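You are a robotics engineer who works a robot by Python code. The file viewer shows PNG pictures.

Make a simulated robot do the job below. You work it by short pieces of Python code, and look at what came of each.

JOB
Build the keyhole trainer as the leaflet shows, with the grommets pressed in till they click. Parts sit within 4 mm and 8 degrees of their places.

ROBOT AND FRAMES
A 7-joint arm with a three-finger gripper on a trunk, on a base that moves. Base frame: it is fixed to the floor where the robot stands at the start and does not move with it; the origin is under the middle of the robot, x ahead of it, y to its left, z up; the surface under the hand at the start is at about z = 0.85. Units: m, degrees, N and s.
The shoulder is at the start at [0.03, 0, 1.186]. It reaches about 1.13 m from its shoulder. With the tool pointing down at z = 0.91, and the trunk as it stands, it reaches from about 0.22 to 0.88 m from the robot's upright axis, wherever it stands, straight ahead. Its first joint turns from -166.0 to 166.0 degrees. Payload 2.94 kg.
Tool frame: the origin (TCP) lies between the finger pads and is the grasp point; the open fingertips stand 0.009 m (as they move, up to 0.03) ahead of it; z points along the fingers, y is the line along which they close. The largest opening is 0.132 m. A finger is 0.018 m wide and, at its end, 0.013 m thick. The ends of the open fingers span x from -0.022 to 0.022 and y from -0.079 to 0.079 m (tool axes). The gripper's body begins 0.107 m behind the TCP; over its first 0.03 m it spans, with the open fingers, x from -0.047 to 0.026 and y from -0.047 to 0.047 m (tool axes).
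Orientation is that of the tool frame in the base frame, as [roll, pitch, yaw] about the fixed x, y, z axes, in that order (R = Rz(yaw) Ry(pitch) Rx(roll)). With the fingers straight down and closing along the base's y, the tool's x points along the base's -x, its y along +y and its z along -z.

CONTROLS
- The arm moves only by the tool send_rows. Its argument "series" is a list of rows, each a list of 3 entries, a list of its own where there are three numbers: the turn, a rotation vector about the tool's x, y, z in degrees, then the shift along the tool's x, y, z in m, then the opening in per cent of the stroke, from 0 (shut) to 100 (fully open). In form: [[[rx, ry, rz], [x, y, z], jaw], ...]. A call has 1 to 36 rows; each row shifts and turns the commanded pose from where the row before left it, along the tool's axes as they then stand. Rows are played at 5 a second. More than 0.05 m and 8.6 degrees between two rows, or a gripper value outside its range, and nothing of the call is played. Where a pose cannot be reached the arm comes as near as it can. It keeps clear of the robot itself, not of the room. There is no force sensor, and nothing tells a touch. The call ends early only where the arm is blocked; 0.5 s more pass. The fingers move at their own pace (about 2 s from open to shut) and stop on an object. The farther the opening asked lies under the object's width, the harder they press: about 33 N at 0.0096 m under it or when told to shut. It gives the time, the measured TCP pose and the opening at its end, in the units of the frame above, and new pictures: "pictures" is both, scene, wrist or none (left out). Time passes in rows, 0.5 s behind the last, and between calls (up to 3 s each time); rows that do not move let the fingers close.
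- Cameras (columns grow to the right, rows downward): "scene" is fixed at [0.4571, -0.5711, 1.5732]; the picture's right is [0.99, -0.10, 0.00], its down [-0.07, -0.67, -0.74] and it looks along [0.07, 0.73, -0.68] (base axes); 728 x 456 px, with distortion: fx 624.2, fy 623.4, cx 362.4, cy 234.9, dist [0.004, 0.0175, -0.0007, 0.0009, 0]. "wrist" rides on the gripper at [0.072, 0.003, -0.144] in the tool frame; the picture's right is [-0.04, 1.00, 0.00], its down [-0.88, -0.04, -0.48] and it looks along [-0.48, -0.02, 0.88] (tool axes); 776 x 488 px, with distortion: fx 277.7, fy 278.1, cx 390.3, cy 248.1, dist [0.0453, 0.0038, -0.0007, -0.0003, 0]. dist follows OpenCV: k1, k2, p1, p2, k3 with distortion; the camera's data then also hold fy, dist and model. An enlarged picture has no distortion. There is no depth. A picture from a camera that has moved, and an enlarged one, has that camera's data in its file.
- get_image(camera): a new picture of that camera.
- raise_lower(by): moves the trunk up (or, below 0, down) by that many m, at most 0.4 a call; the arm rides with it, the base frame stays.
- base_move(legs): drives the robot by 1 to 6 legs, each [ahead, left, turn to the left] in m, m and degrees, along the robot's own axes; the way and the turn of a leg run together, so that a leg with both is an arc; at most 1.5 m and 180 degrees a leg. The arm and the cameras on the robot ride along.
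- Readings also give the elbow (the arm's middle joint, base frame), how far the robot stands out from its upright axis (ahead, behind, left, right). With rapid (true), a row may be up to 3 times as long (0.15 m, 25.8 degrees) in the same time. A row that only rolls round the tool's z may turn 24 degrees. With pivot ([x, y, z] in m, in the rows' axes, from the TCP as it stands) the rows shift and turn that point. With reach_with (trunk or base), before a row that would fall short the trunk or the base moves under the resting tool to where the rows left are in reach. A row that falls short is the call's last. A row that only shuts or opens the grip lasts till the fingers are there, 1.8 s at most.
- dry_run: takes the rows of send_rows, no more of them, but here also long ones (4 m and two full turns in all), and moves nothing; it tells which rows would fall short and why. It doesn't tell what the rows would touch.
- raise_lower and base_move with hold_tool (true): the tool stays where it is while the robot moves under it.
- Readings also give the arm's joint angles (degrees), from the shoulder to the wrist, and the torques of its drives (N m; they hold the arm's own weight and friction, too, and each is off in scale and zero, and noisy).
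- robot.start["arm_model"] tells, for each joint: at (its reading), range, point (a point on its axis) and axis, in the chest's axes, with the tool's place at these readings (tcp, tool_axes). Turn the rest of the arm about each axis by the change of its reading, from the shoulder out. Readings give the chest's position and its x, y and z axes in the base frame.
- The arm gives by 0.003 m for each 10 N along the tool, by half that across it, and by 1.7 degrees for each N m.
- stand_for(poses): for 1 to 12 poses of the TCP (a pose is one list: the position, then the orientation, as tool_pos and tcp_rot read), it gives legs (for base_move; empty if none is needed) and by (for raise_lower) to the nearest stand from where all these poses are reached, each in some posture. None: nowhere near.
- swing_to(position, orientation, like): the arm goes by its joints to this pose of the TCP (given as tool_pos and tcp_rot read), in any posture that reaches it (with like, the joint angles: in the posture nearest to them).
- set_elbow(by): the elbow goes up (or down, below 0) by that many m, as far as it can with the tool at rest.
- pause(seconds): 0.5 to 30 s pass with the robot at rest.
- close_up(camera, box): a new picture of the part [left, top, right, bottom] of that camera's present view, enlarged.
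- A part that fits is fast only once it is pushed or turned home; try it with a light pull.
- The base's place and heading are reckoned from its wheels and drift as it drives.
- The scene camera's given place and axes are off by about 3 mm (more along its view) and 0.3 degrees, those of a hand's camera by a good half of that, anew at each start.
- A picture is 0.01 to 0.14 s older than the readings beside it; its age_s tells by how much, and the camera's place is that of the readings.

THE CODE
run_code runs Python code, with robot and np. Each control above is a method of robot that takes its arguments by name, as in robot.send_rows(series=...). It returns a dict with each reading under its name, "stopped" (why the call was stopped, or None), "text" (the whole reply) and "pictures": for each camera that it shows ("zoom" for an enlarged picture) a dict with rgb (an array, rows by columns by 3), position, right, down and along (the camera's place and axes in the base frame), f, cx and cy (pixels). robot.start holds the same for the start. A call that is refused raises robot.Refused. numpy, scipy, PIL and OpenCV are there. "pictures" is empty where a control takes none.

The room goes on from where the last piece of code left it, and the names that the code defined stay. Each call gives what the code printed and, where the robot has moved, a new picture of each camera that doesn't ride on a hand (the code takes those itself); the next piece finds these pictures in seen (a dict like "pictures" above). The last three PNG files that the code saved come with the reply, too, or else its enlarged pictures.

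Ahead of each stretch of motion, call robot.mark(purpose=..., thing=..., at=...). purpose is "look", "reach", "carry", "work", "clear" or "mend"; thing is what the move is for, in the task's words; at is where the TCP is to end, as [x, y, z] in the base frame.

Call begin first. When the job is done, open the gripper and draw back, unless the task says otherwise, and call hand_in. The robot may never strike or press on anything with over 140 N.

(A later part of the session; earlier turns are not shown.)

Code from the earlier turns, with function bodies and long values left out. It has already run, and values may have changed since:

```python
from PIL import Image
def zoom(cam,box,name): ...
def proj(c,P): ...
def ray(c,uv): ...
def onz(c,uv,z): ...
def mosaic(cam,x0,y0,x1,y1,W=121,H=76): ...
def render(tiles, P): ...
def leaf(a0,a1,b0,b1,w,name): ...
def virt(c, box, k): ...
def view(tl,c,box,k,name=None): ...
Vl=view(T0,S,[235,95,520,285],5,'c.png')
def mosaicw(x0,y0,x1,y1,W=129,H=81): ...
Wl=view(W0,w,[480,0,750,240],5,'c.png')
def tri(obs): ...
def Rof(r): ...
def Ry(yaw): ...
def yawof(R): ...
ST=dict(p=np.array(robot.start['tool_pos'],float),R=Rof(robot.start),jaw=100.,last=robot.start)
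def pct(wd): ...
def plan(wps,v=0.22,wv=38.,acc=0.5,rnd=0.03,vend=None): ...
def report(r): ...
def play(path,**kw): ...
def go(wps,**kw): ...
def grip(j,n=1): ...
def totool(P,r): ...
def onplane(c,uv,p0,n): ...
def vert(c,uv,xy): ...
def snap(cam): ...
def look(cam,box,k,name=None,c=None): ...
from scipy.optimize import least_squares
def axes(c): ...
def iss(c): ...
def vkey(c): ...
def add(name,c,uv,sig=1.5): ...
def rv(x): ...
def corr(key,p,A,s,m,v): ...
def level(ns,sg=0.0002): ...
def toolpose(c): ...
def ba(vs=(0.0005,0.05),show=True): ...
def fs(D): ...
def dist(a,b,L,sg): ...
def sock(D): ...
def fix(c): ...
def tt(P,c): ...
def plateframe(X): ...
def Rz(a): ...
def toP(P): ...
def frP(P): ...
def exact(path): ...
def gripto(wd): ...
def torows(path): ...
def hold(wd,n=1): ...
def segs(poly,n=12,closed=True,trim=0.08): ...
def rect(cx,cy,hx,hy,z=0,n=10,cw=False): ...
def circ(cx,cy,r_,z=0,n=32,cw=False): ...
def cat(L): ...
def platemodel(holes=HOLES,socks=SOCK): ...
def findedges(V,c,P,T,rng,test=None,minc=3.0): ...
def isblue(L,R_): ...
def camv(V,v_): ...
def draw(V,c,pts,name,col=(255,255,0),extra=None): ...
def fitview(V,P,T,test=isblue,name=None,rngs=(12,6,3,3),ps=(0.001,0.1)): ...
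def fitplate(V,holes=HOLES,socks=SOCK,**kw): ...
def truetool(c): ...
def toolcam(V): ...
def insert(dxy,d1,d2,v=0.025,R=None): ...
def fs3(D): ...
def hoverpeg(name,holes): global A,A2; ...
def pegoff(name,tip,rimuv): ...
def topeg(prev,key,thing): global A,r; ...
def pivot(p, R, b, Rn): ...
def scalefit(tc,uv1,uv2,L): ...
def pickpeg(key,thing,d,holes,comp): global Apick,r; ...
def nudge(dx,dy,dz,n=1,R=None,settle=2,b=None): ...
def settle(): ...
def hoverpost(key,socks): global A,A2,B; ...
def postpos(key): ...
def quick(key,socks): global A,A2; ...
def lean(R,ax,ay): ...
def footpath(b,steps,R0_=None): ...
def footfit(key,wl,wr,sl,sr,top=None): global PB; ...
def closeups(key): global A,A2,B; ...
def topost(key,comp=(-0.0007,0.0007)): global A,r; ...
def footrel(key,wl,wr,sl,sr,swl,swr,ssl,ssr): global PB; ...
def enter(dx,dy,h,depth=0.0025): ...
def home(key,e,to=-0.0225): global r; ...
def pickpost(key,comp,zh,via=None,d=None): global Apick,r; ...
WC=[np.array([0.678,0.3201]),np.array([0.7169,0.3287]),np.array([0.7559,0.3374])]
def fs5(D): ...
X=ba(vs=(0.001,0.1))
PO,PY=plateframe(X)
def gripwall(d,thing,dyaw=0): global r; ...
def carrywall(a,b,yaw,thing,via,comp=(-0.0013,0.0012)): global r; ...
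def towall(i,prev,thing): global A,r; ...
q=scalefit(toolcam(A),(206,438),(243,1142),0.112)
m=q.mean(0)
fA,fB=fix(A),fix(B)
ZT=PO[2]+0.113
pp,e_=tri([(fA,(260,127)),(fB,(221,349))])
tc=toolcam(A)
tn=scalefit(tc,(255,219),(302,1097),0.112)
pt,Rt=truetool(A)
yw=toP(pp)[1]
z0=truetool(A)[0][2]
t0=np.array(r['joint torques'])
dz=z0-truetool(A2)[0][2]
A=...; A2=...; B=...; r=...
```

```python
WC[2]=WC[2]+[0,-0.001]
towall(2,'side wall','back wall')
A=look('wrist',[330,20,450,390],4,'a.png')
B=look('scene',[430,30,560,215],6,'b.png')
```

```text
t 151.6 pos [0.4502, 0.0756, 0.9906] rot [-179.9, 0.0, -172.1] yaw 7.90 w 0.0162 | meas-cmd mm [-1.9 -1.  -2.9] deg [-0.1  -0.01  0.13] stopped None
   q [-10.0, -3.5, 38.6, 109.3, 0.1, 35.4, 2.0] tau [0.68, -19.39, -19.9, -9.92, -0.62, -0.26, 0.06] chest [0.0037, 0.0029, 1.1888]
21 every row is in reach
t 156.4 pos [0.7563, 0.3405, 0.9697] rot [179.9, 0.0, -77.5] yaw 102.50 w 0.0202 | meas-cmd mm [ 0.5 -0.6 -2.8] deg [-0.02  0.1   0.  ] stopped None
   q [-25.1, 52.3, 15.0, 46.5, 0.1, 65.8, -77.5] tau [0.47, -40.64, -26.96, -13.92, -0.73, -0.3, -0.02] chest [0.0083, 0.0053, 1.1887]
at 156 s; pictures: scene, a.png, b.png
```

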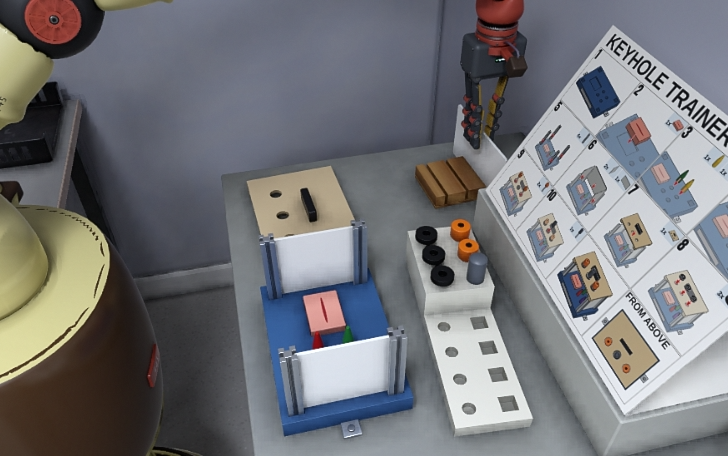

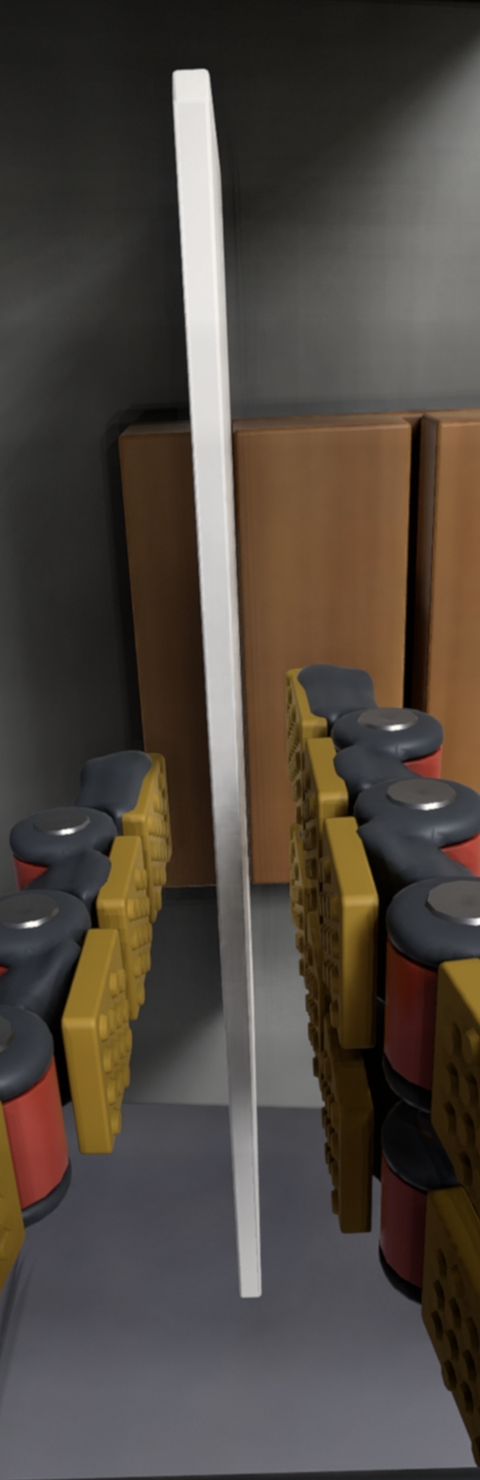

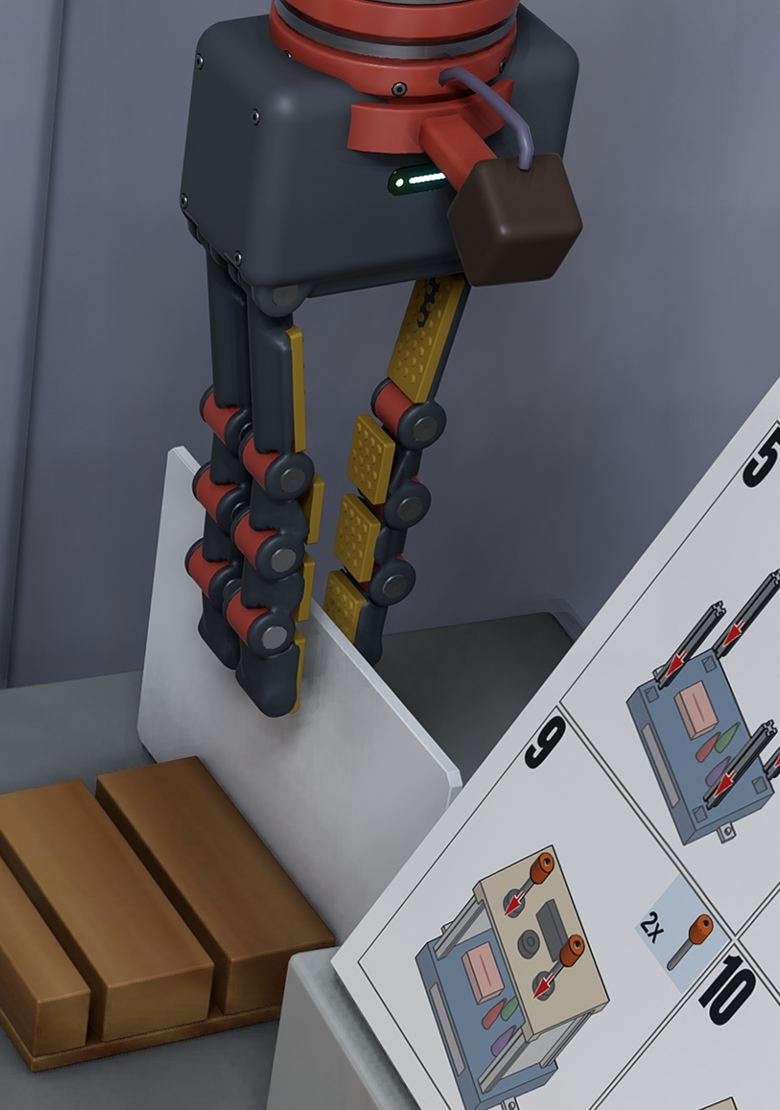

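```python
q=scalefit(toolcam(A),(191,100),(251,1297),0.182); print(q,q.mean(0)); m=q.mean(0)
Aw=look('wrist',[100,10,520,200],3,'a.png')
```

```text
[[ 0.0921  0.0006  0.0047]
 [-0.0899  0.0002  0.0047]] [0.0011 0.0004 0.0047]
at 156 s; pictures: a.png
```

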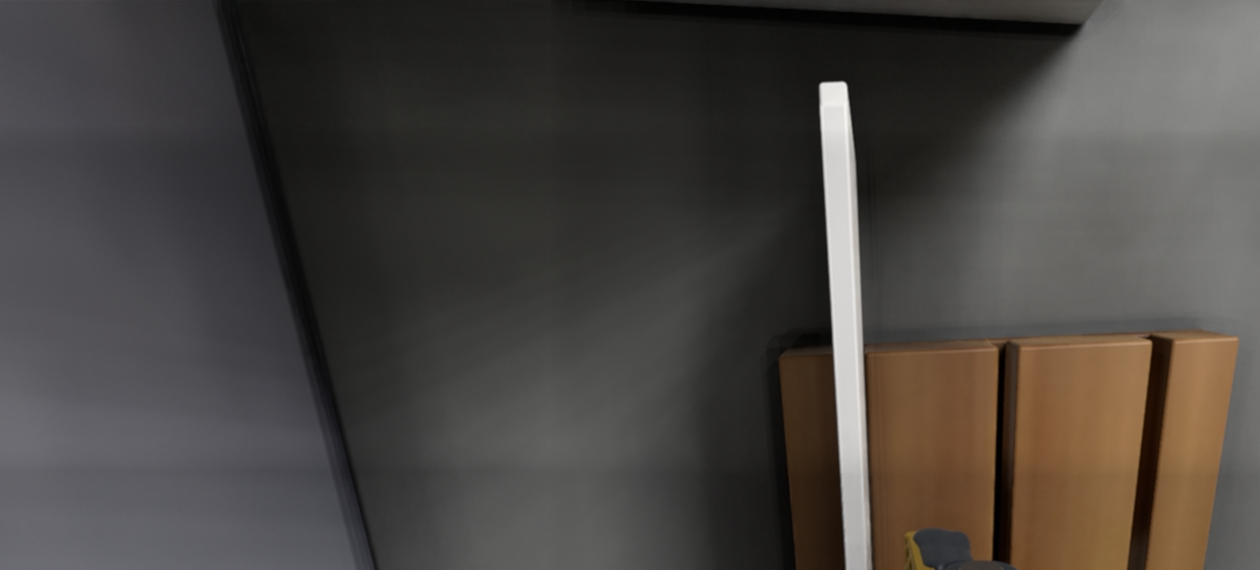

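```python
gripwall([m[0]-0.0003,m[1],0.0005],'back wall')
p0=ST['p'].copy(); h=frP([0.0649,0,0]); tgt=np.array([h[0]-0.001,h[1]+0.0012,1.113])
robot.mark(purpose='carry',thing='back wall',at=tgt.tolist())
path=plan([(p0+[0,0,0.03],None,None,0.06),(np.r_[p0[:2],1.05],None,None,0.15),((0.69,0.325,1.15),None,None),((tgt[0],tgt[1],1.16),Ry(PY+89.8),None),(tgt+[0,0,0.01],None,None,0.1),(tgt,None,None,0.025)],rnd=0.035,wv=41)
print(len(path),robot.dry_run(series=torows(path))['text'])
r=play(path)
A=look('wrist',[330,20,450,390],4,'a.png')
B=look('scene',[335,130,425,365],6,'b.png')
A2=look('wrist',[100,20,700,400],3); fitplate(A2,holes={},socks={},name='c.png'); print('act-cmd',truetool(A)[0]-ST['p'])
```

```text
t 157.4 pos [0.7562, 0.3403, 0.9694] rot [179.7, 0.0, -77.5] yaw 102.50 w 0.0037 | meas-cmd mm [ 0.6  0.  -2.6] deg [-0.06  0.29 -0.  ] stopped None
   q [-25.1, 52.5, 14.9, 46.4, 0.0, 66.0, -77.5] tau [1.14, -41.42, -27.03, -14.05, -0.67, -0.19, 0.04] chest [0.0084, 0.0053, 1.1887]
21 every row is in reach
t 162.0 pos [0.5295, -0.015, 1.1107] rot [179.8, -0.3, -82.5] yaw 97.50 w 0.0037 | meas-cmd mm [ 1.3 -1.2 -2.3] deg [-0.32  0.16 -0.07] stopped None
   q [1.7, -1.3, 29.1, 98.4, -0.3, 53.7, -99.1] tau [0.59, -22.09, -21.73, -12.98, -0.72, -0.24, -0.02] chest [0.005, 0.0011, 1.1891]
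fit n 105 med 0.17 v [ 0.09  0.14 -0.15  0.04 -0.01  0.03] sd [0.39 0.39 0.32 0.09 0.09 0.05]
act-cmd [ 0.0005 -0.0011 -0.0021]
at 162 s; pictures: scene, a.png, b.png, c.png
```

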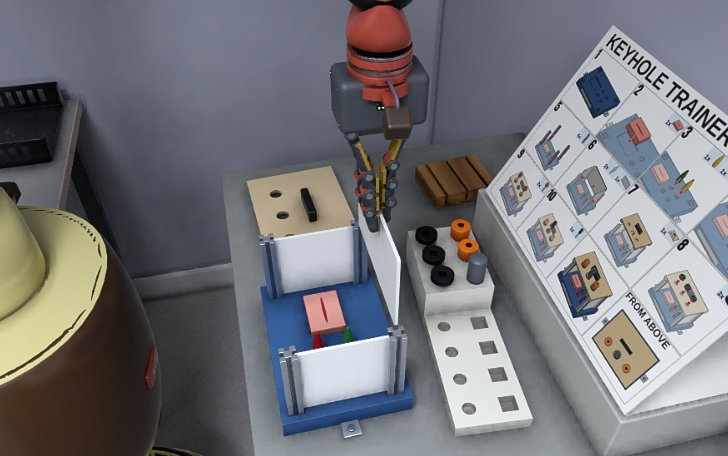

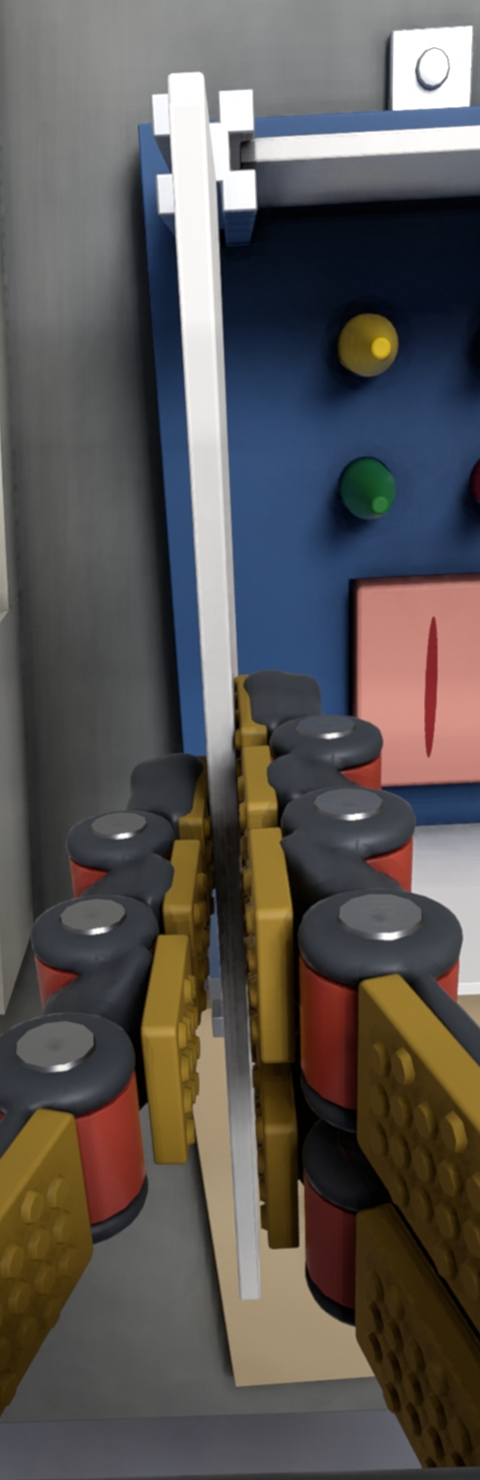

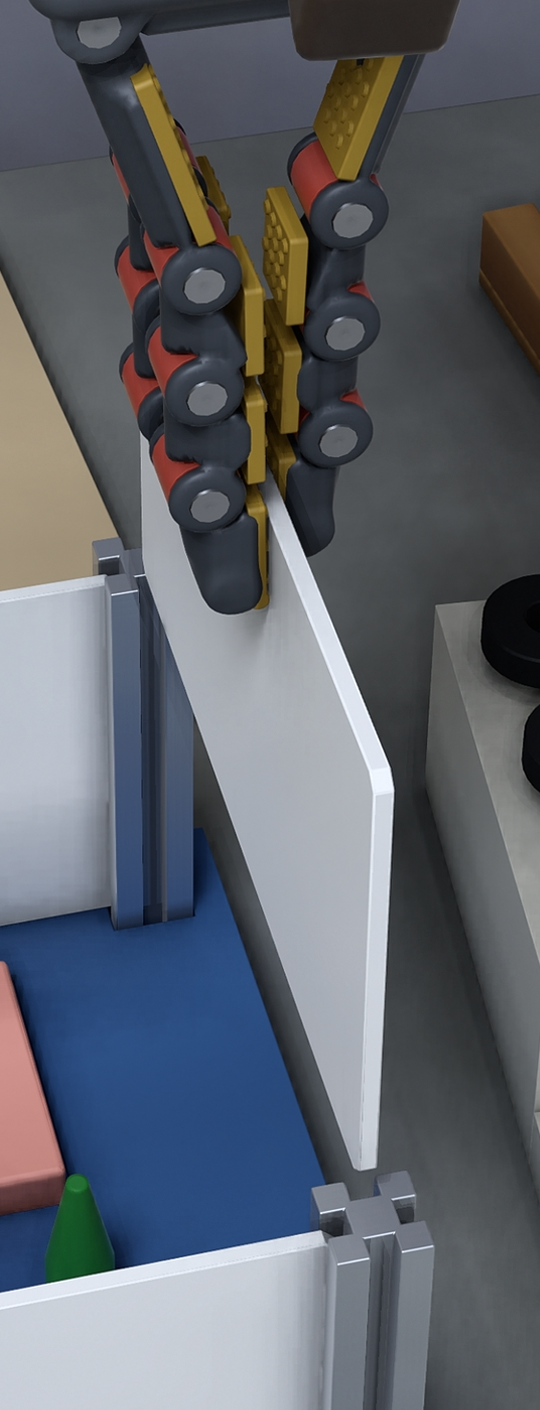

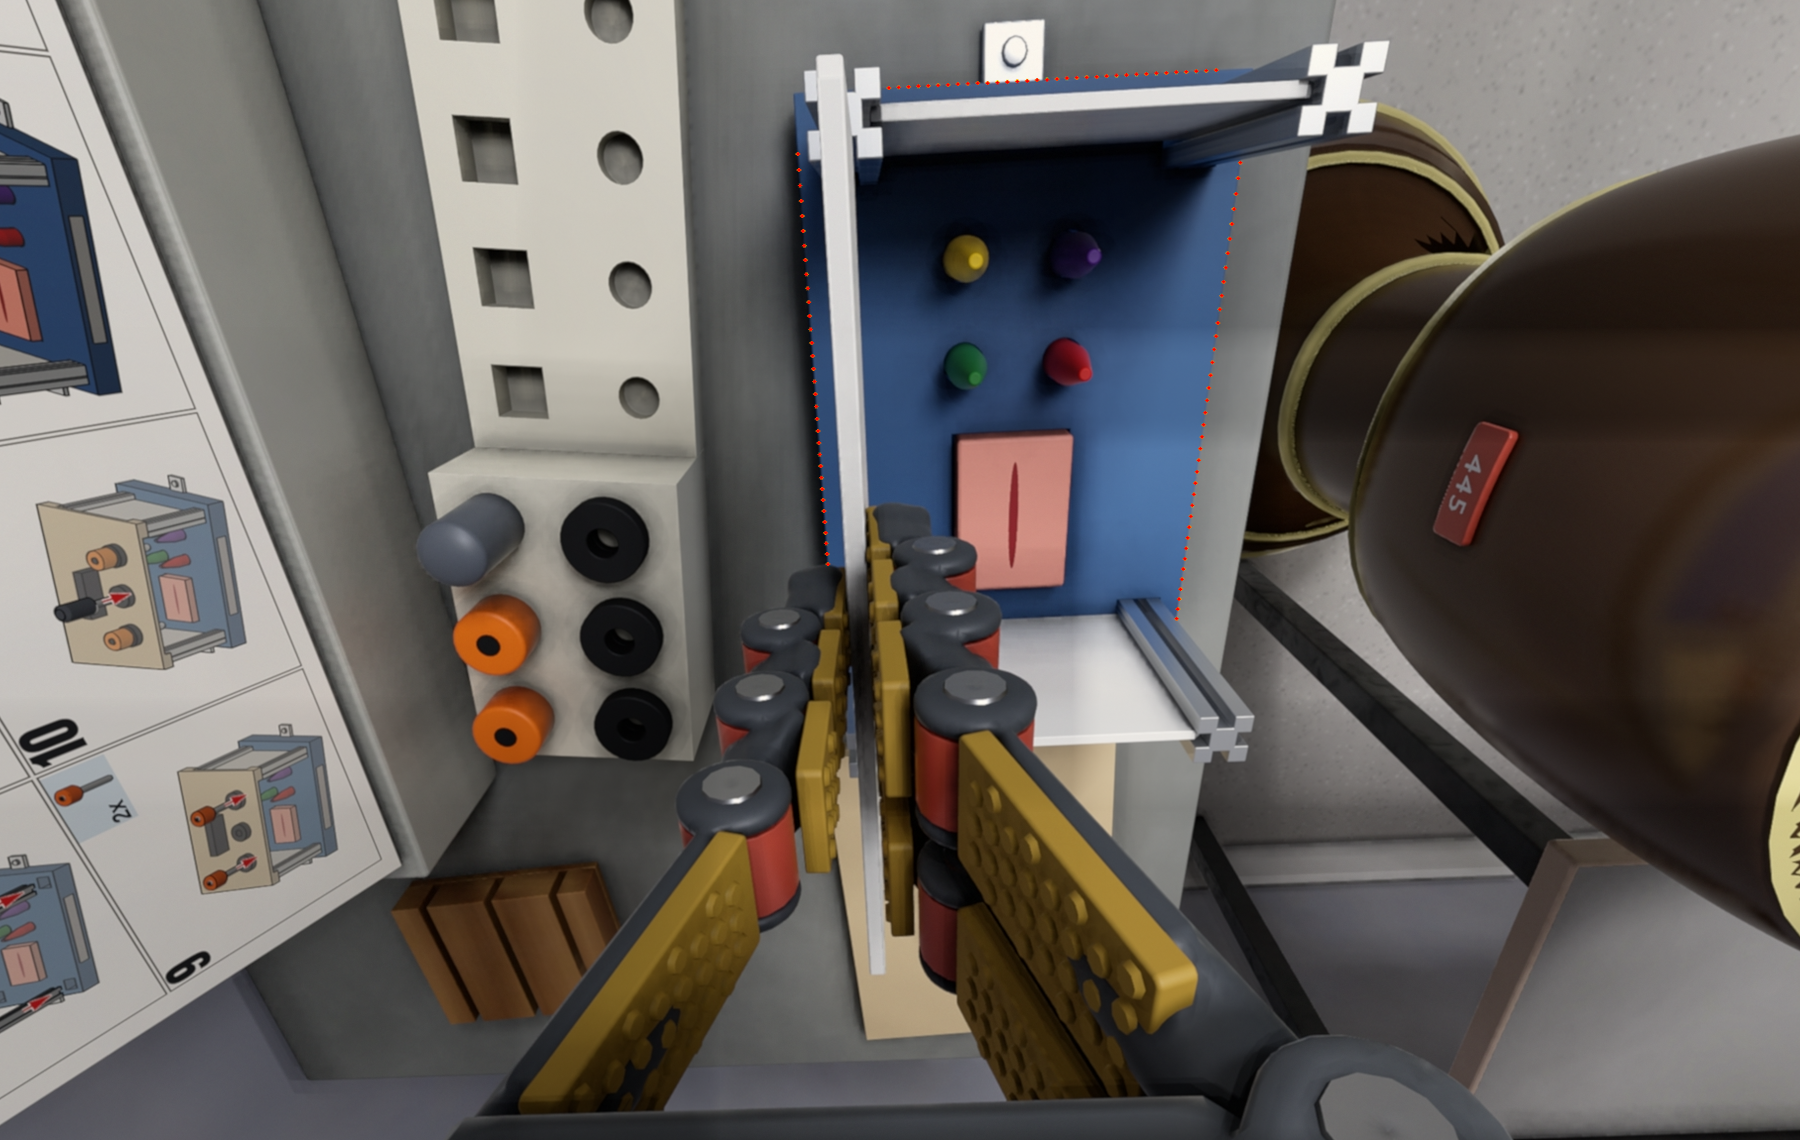

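```python
fA,fB=fix(A),fix(B); ZT=PO[2]+0.113
tn_,e_=tri([(fA,(187,104)),(fB,(378,767))]); print('top near',toP(tn_)*1000,e_,tt(tn_,A))
ts_,e_=tri([(fA,(186,74)),(fB,(383,794))]); print('side near top',toP(ts_)*1000,e_)
d=ray(fA,(250,1299))[0]
from scipy.optimize import brentq
t=brentq(lambda t:np.linalg.norm(fA['position']+d*t-tn_)-0.182,0.15,0.3); tf_=fA['position']+d*t; print('top far',toP(tf_)*1000)
d=ray(fB,(367,1168))[0]; ts=np.linspace(0.6,0.85,2501); Q=fB['position']+ts[:,None]*d; i=np.argmin(abs(toP(Q)[:,1]-toP(ts_)[1])); print('bottom near',toP(Q[i])*1000)
print('BR wrist',toP(onz(fA,[(152,96),(252,90),(255,208),(159,214)],ZT))*1000)
print('BR scene',toP(onz(fB,[(332,1265),(434,1246),(410,1172),(311,1187)],ZT))*1000)
print('BL scene',toP(onz(fB,[(108,596),(138,591),(93,543)],ZT))*1000)
B1=look('scene',[345,205,380,245],16); B2=look('scene',[380,310,415,350],16)
Image.fromarray(np.hstack([B1['rgb'],B2['rgb']])).save('a.png')
```

```text
top near [ 64.1446 -91.589  229.0019] [0.1, 0.1] [[ 0.0917 -0.      0.0042]]
side near top [ 64.2301 -94.8049 225.3342] [0.2, 0.2]
top far [ 64.6396  90.406  227.7377]
bottom near [ 64.9434 -94.7814 121.5133]
BR wrist [[  74.0169 -109.3386  113.    ]
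 [  54.7005 -109.4267  113.    ]
 [  54.873   -90.1671  113.    ]
 [  74.2078  -90.0047  113.    ]]
BR scene [[  53.9595 -109.7787  113.    ]
 [  74.5395 -109.981   113.    ]
 [  75.1321  -91.1083  113.    ]
 [  55.006   -90.1538  113.    ]]
BL scene [[ 54.573   90.3275 113.    ]
 [ 61.7552  90.3755 113.    ]
 [ 55.2633 109.4615 113.    ]]
at 162 s; pictures: a.png
```

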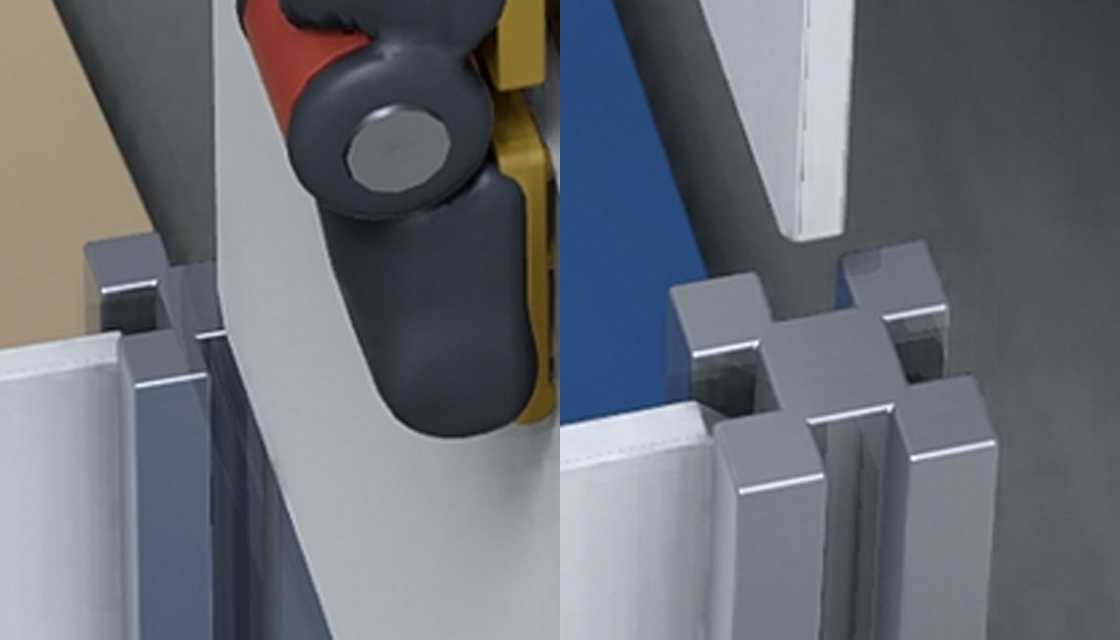

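```python
robot.mark(purpose='carry',thing='back wall',at=(ST['p']+[0,0.001,-0.119]).tolist())
z0=truetool(A)[0][2]; t0=np.array(r['joint torques'])
Rn=rv(Rz(PY)@np.radians([0.3,0,0]))@ST['R']
r=play(insert((-0.0005,0.0008),0.003,0.012,v=0.02,R=Rn))
A2=look('wrist',[100,20,700,400],3); fitplate(A2,holes={},socks={}); dz=z0-truetool(A2)[0][2]; print('went down',dz)
B1=look('scene',[345,205,380,245],16); B2=look('scene',[380,310,415,350],16)
Image.fromarray(np.hstack([B1['rgb'],B2['rgb']])).save('a.png')
```

```text
t 163.4 pos [0.5273, -0.0143, 1.0984] rot [179.9, 0.2, -82.5] yaw 97.50 w 0.0037 | meas-cmd mm [-0.3 -1.3 -2.6] deg [-0.11  0.08 -0.07] stopped None
   q [1.9, -0.8, 29.9, 98.7, 0.3, 52.1, -99.7] tau [0.57, -22.25, -21.93, -13.08, -0.79, -0.22, 0.1] chest [0.0051, 0.001, 1.1891]
fit n 104 med 0.11 v [-0.88  0.07 -0.69  0.03  0.02  0.  ] sd [0.38 0.37 0.31 0.09 0.09 0.05]
went down 0.012853729256907531
at 163 s; pictures: scene, a.png
```

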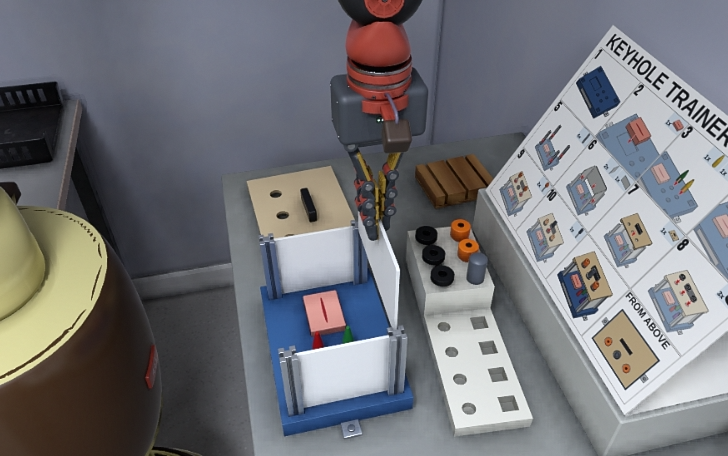

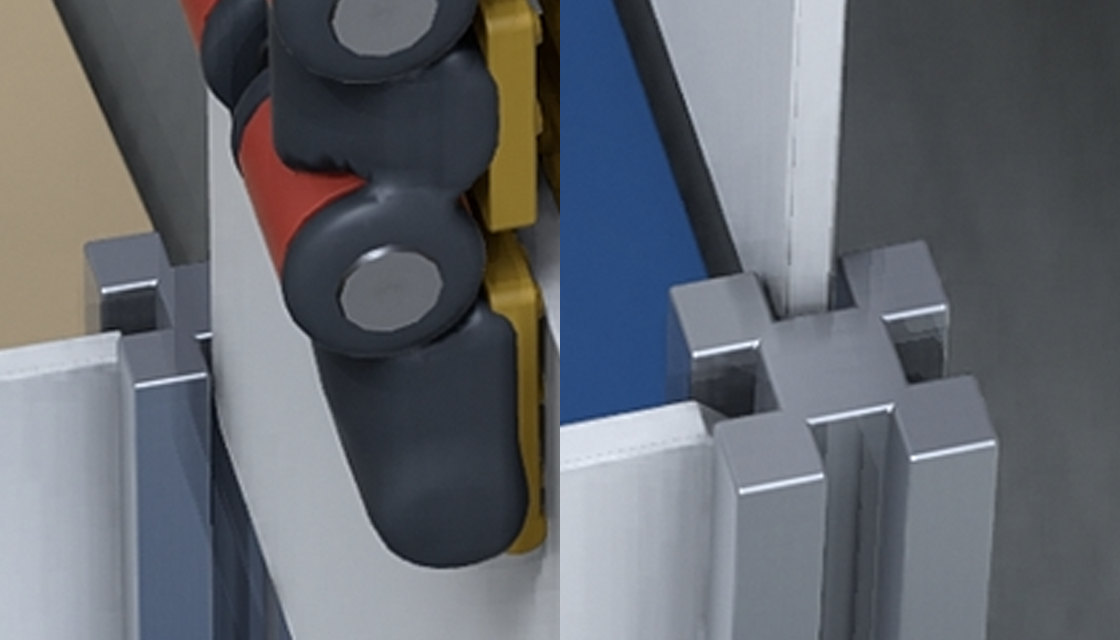

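```python
p=ST['p']+Rz(PY)@np.array([0.0002,0,-0.106])
robot.mark(purpose='carry',thing='back wall',at=p.tolist())
r=go([(p+[0,0,0.01],None,None,0.07),(p,None,None,0.025)])
A2=look('wrist',[100,10,760,420],2,'a.png')
B=look('scene',[250,200,420,430],5,'b.png')
Bl=look('scene',[240,160,370,245],9,'c.png')
```

```text
t 165.7 pos [0.5263, -0.014, 0.9924] rot [-180.0, 0.1, -82.3] yaw 97.70 w 0.0037 | meas-cmd mm [-1.5 -1.  -2.6] deg [-0.2  -0.03  0.13] stopped None
   q [1.8, 4.7, 36.0, 99.6, 0.3, 39.5, -99.7] tau [1.57, -22.95, -22.57, -11.38, -0.63, 0.05, 0.04] chest [0.0054, 0.0011, 1.1891]
at 166 s; pictures: scene, a.png, b.png, c.png
```

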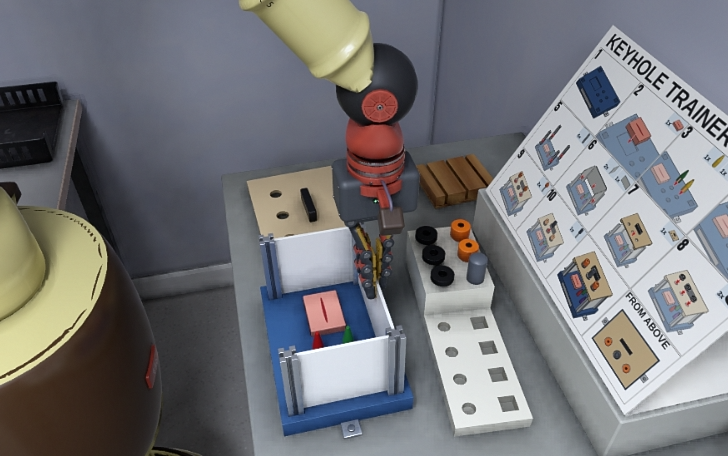

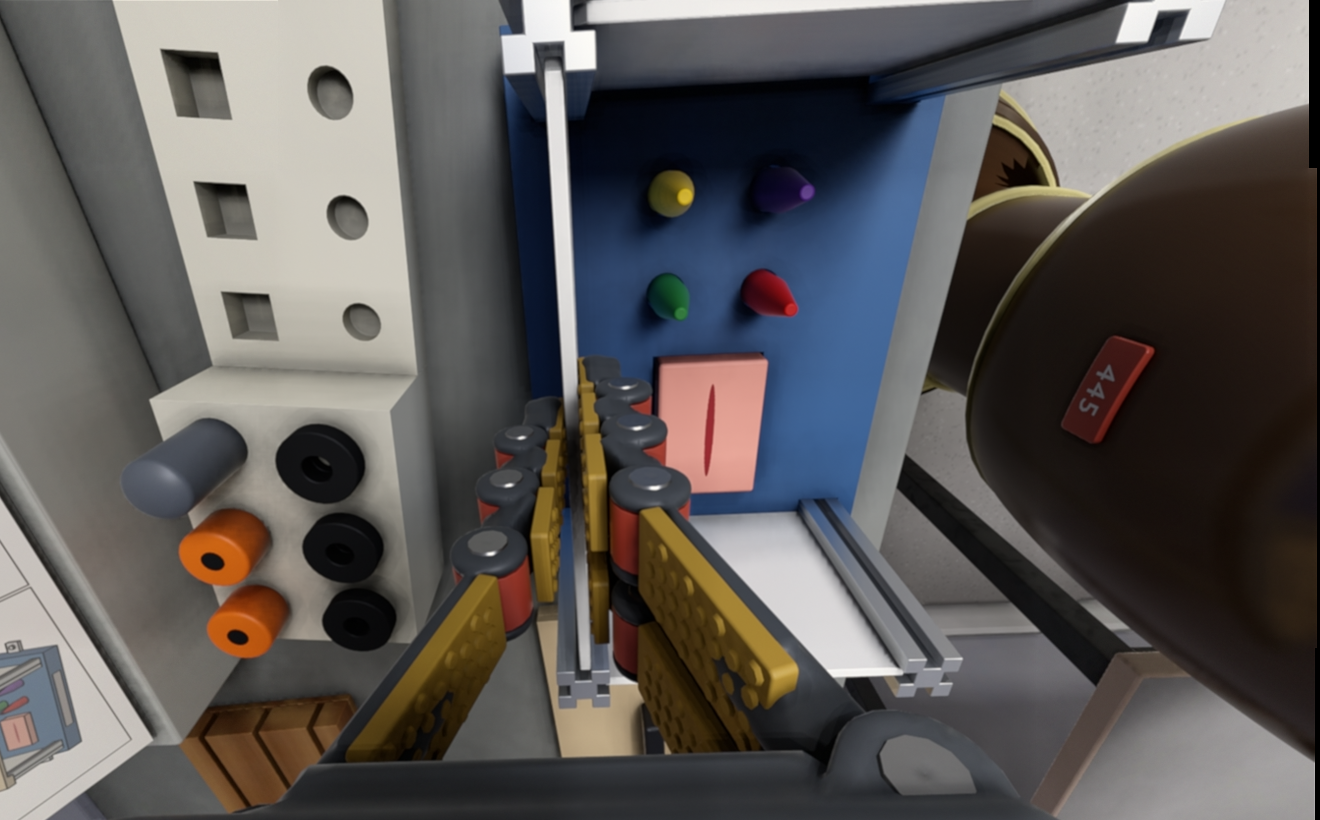

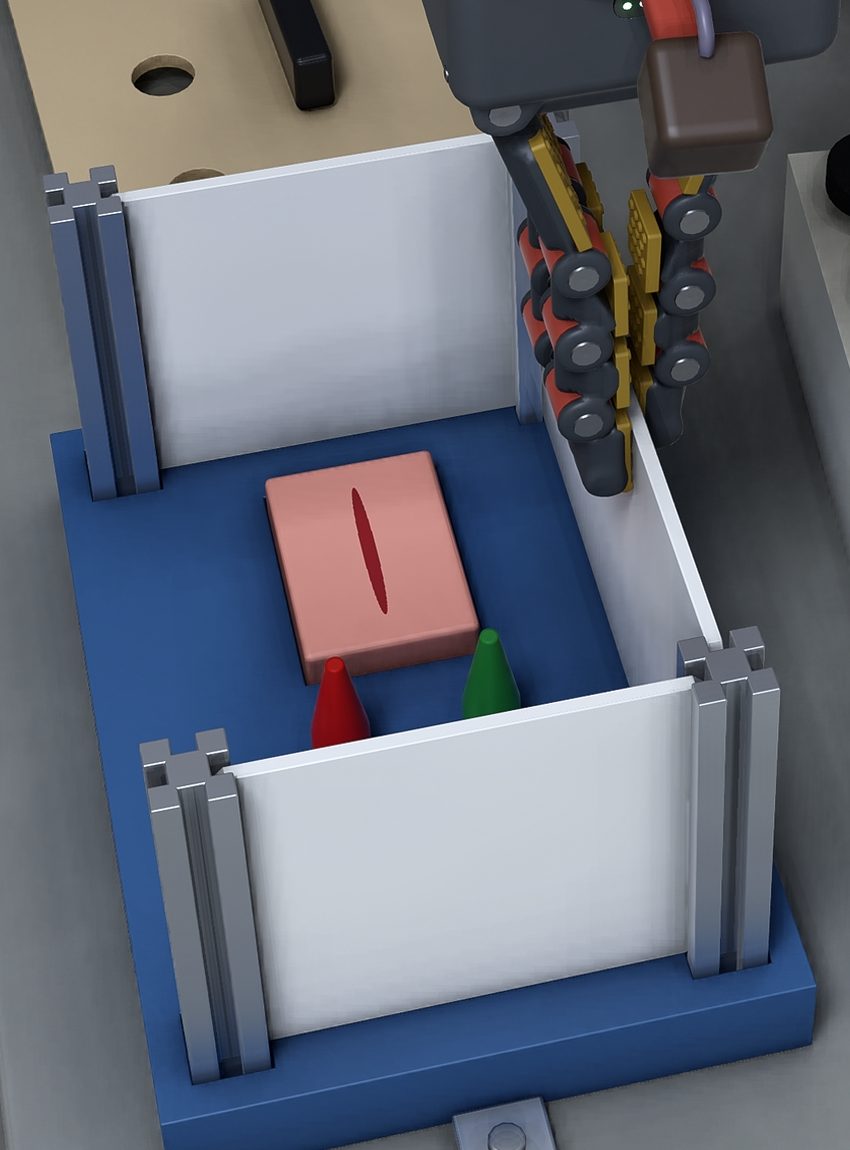

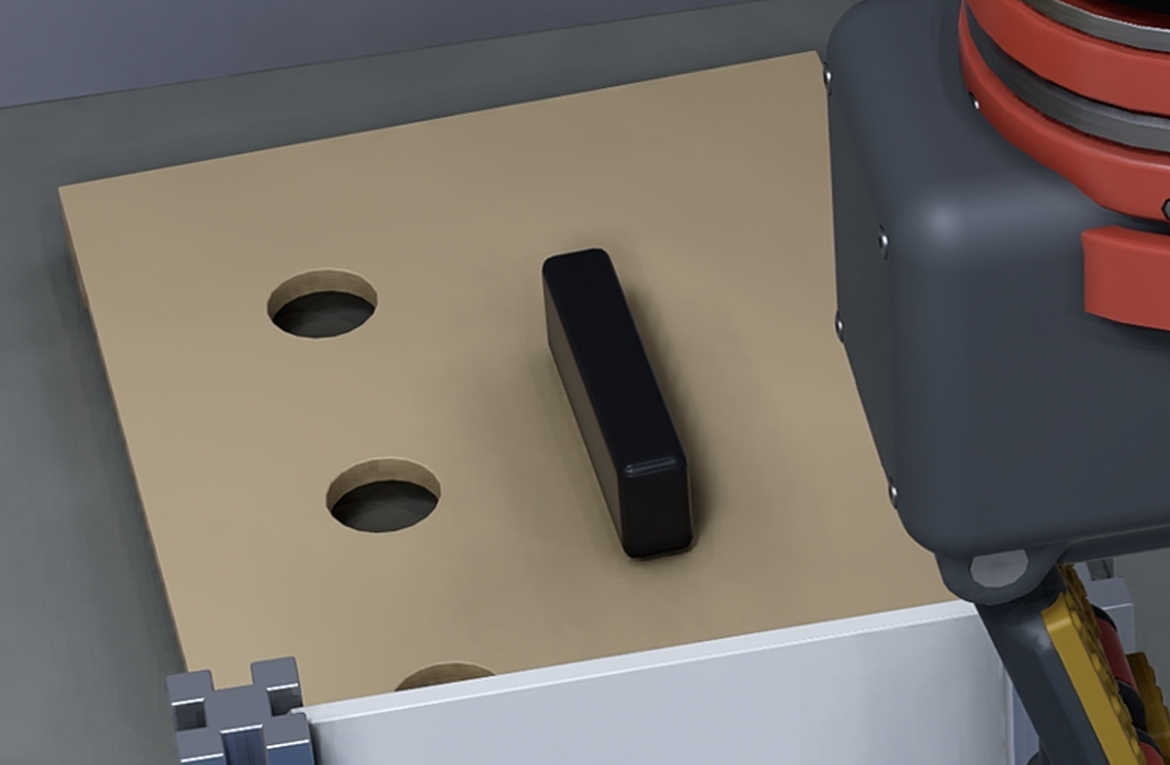

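```python
fL=fix(Bl); zl=X['lFR'][2]
LC=dict(FR=X['lFR'],BR=X['lBR'],BL=X['lBL'],FL=onz(fL,(58,187),zl)[0]); print(LC, onz(fL,(816,51),zl))
LO=np.mean(list(LC.values()),0); d=LC['FL']-LC['FR']+LC['BL']-LC['BR']; LY=np.degrees(np.arctan2(-d[0],d[1])); print(LO,LY)
toL=lambda P:(np.array(P)-LO)@Rz(LY)*1000
for k in LC: print(k,toL(LC[k]))
for k in('lh1','lh2','lh3'): print(k,toL(X[k]))
print('hole dia',np.linalg.norm(np.subtract(*onz(fL,[(326,499),(441,491)],zl))))
hb=onz(fL,[(627,559),(693,548)],zl); print('handle foot',toL(hb))
ht=vert(fL,(652,467),hb.mean(0)[:2]); print('handle top',toL(ht))
print(toL(onz(fL,[(541,259),(607,247),(621,472),(688,460)],ht[2])))
print('wrist',toL(onz(fix(Wl),[(494,531),(497,591),(818,452),(807,513)],ht[2])))
fl=fix(Vl); print('lip',toL(onplane(fl,[(173,865),(178,885),(245,871),(243,851),(590,797),(657,784)],LC['FR'],Rz(LY)[:,1])))
leaf(0.52,0.73,0.70,0.86,1400,'a.png')
```

```text
{'FR': array([0.3766, 0.1396, 0.8656]), 'BR': array([0.5352, 0.1709, 0.8656]), 'BL': array([0.4902, 0.3985, 0.8657]), 'FL': array([0.3316, 0.3676, 0.8656])} [[0.4903 0.3987 0.8656]]
[0.4334 0.2692 0.8656] 11.185981129850177
FR [ -80.818  -116.0723   -0.0188]
BR [  80.818  -116.1213   -0.053 ]
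BL [ 80.7975 115.849    0.0907]
FL [-80.7975 116.3446  -0.0188]
lh1 [-36.1443 -61.9801   0.0421]
lh2 [-36.0665   0.0403   0.0513]
lh3 [-36.2643  61.7703   0.0993]
hole dia 0.022190560882216707
handle foot [[  4.9422 -31.9118  -0.0188]
 [ 17.7699 -32.5148  -0.0188]]
handle top [ 11.0951 -32.1646  21.7132]
[[  4.8872  35.9752  21.7132]
 [ 18.1969  35.8731  21.7132]
 [  5.165  -31.863   21.7132]
 [ 18.079  -32.1761  21.7132]]
wrist [[  4.6606 -34.4453  21.7132]
 [ 17.956  -32.7586  21.7132]
 [  5.1491  35.1131  21.7132]
 [ 17.6028  34.9481  21.7132]]
lip [[ -80.9858 -116.0723   -5.027 ]
 [ -80.3497 -116.0723  -14.4033]
 [ -58.3991 -116.0723  -14.5335]
 [ -58.2241 -116.0723   -5.3954]
 [  57.9723 -116.0723  -14.343 ]
 [  81.2247 -116.0723  -14.94  ]]
at 166 s; pictures: a.png
```

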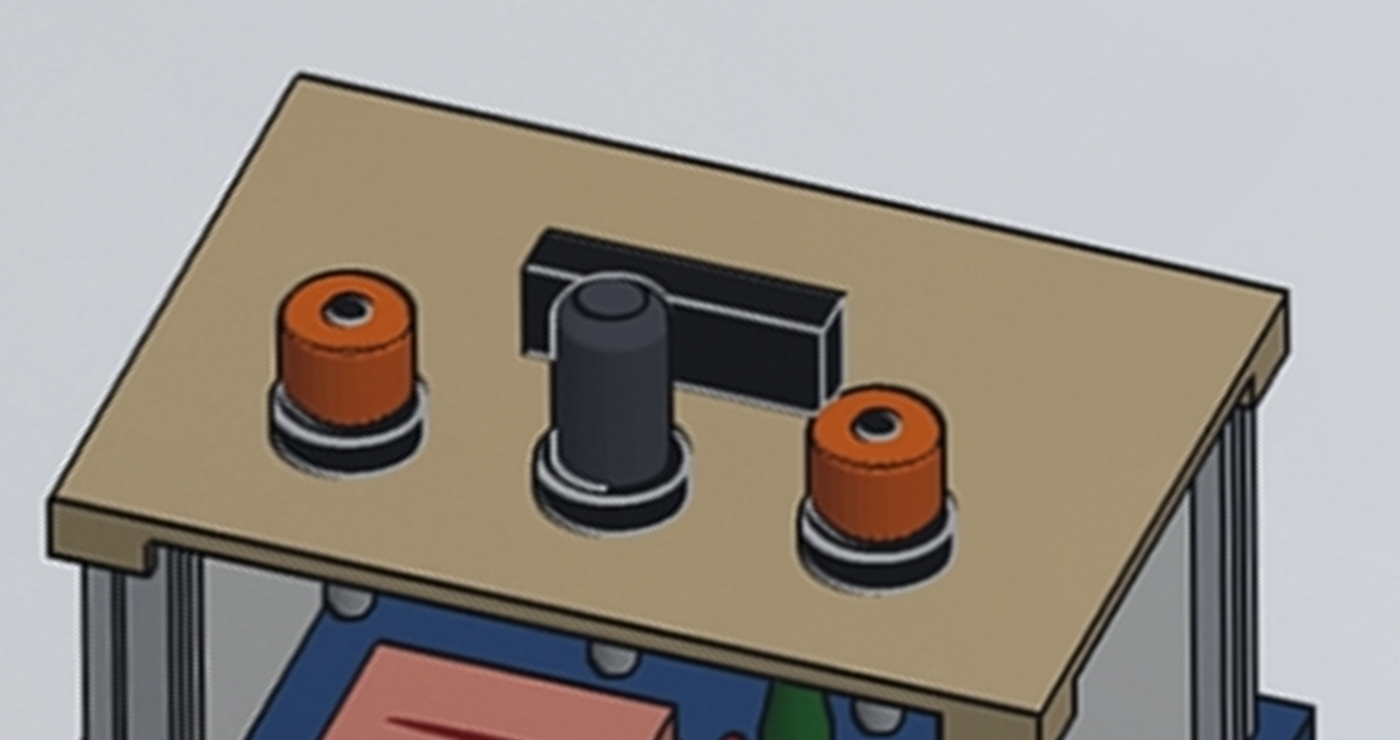

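```python
p0=ST['p'].copy()
robot.mark(purpose='clear',thing='back wall',at=(p0+[0,0,0.045]).tolist())
gripto(0.016)
hc=LO+Rz(LY)@np.array([0.0113,0,0]); tgt=np.array([hc[0]-0.0005,hc[1]+0.001,0.9])
robot.mark(purpose='reach',thing='lid',at=tgt.tolist())
r=go([(p0+[0,0,0.03],None,None,0.12),(np.r_[p0[:2],1.065],None,None),((tgt[0],tgt[1],1.055),Ry(LY+90),pct(0.028)),(tgt+[0,0,0.04],None,None,0.18),(tgt,None,None,0.07)],rnd=0.035)
A2=look('wrist',[20,10,760,420],2,'a.png')
B=look('scene',[240,130,370,245],7,'b.png')
```

```text
t 166.6 pos [0.5262, -0.0142, 0.9925] rot [179.9, 0.1, -82.3] yaw 97.70 w 0.0162 | meas-cmd mm [-1.6 -1.2 -2.5] deg [-0.21  0.07  0.13] stopped None
   q [1.8, 4.7, 36.0, 99.5, 0.3, 39.5, -99.7] tau [1.67, -22.34, -21.39, -10.6, -0.73, -0.22, -0.02] chest [0.0051, 0.0011, 1.1891]
t 170.5 pos [0.4427, 0.2719, 0.8981] rot [179.8, -0.2, -79.1] yaw 100.90 w 0.0279 | meas-cmd mm [-1.3 -0.5 -1.9] deg [-0.23  0.16 -0.29] stopped None
   q [-33.3, 12.1, 41.0, 97.5, 0.0, 29.3, -67.7] tau [0.75, -25.01, -21.64, -9.33, -0.68, -0.17, 0.0] chest [0.0041, 0.0029, 1.1885]
at 170 s; pictures: scene, a.png, b.png
```

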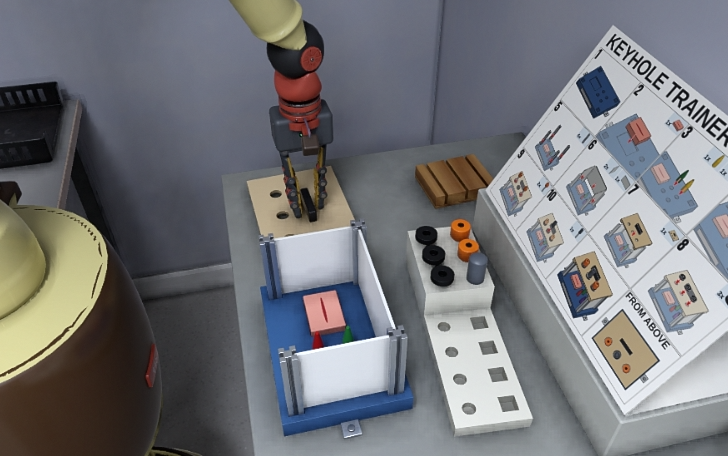

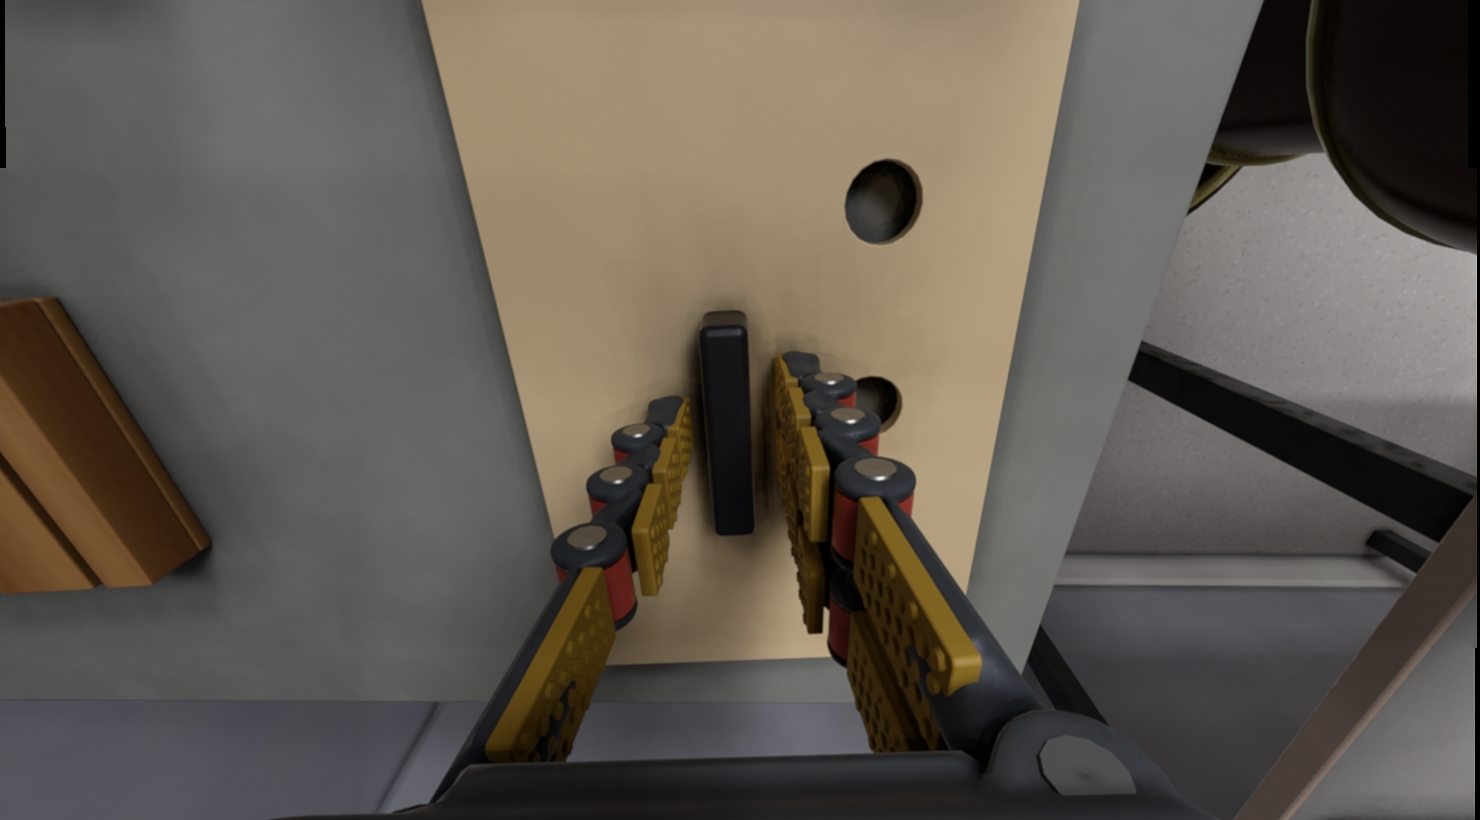

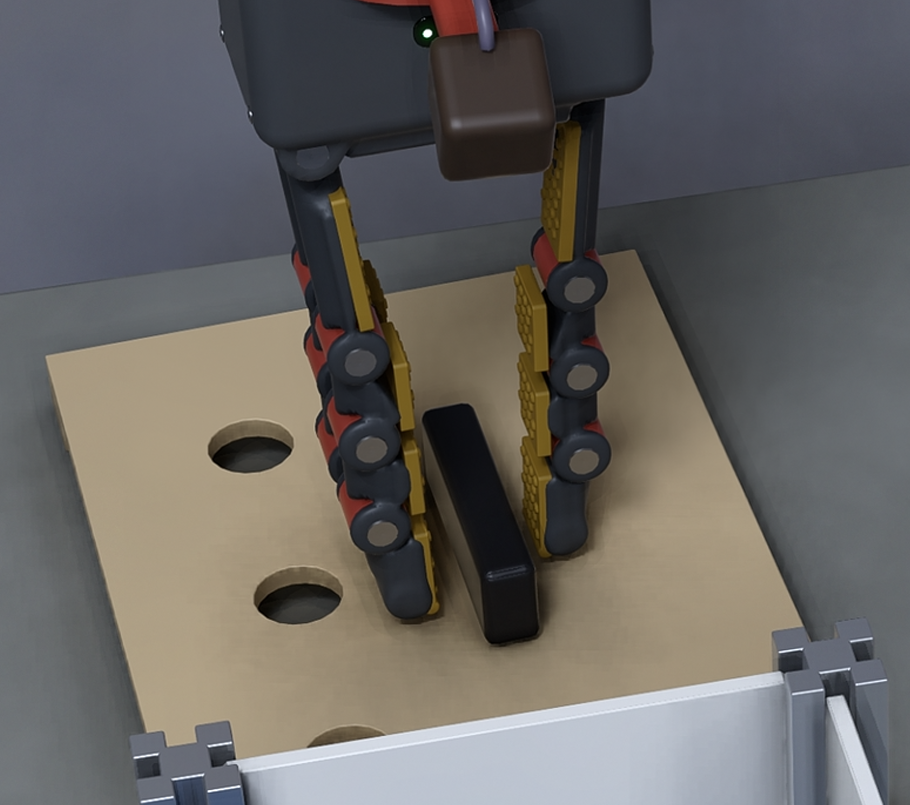

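```python
LH=[(-0.036,-0.062),(-0.036,0),(-0.036,0.062)]
def lidmodel(holes=LH): return cat([rect(0,0,0.0808,0.1161,n=50)]+[circ(*h_,0.011,cw=True,n=40) for h_ in holes])
def istan(L,R_): return (L[:,0]>1.12*L[:,2])&(L[:,0]>90)&(L[:,0]<1.7*L[:,2])&(L[:,0]>L[:,1])&~((R_[:,0]>1.9*R_[:,2]))
def fitbody(V,c,P,T,p0,R0_,test,name=None,ps=(0.003,1.0),rngs=(14,7,3,3)):
    x=np.zeros(6); k=V['f']/277.7/3
    W=lambda x:(P@(rv(x[3:])@R0_).T+p0+x[:3],T@(rv(x[3:])@R0_).T)
    for rg in rngs:
        q,n,ok=findedges(V,c,*W(x),max(2.5,rg*k),test)
        f=lambda x:((proj(c,W(x)[0][ok])-q[ok])*n[ok]).sum(1)/(0.7*k)
        def g(x):
            e=f(x); return np.r_[np.sign(e)*np.sqrt(2*np.log1p(e*e/2))*0.6,x[:3]/ps[0],x[3:]/np.radians(ps[1])]
        sol=least_squares(lambda x:np.r_[f(x)/4,x[:3]/ps[0],x[3:]/np.radians(ps[1])],x,x_scale=1e-3,loss='soft_l1') if rg==rngs[0] else least_squares(g,x,x_scale=1e-3)
        x=sol.x
    sd=np.sqrt(np.diag(np.linalg.inv(sol.jac.T@sol.jac))); un=np.r_[[1000]*3,[57.3]*3]
    print('fit n',ok.sum(),'med',np.median(abs(f(x))).round(2),'d',np.round(x*un,2),'sd',np.round(sd*un,2))
    if name: draw(V,c,W(x)[0][ok],name,extra=q[ok])
    return p0+x[:3],rv(x[3:])@R0_
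pt,Rt=truetool(A2)
A3=look('wrist',[150,10,650,400],3)
lp,lR=fitbody(A3,toolcam(A3),*lidmodel(),Rt.T@(LO-pt),Rt.T@Rz(LY),istan,'a.png')
print('handle centre in tool',lp+lR@[0.0113,0,0],'\n',lR)
print(onz(toolcam(A2),[(699,331),(747,330),(715,534),(754,533)],lp[2]-0.023))
```

```text
fit n 146 med 0.16 d [ 0.45 -0.87 -1.52  0.14  0.23  0.01] sd [0.06 0.07 0.05 0.1  0.04 0.03]
handle centre in tool [ 0.001  -0.0017  0.0324] 
 [[-0.0029 -1.     -0.0014]
 [-1.      0.0029  0.0061]
 [-0.0061  0.0014 -1.    ]]
[[ 0.0347 -0.0078  0.0095]
 [ 0.0345  0.0054  0.0095]
 [-0.0324 -0.0077  0.0095]
 [-0.0325  0.0052  0.0095]]
at 170 s; pictures: a.png
```

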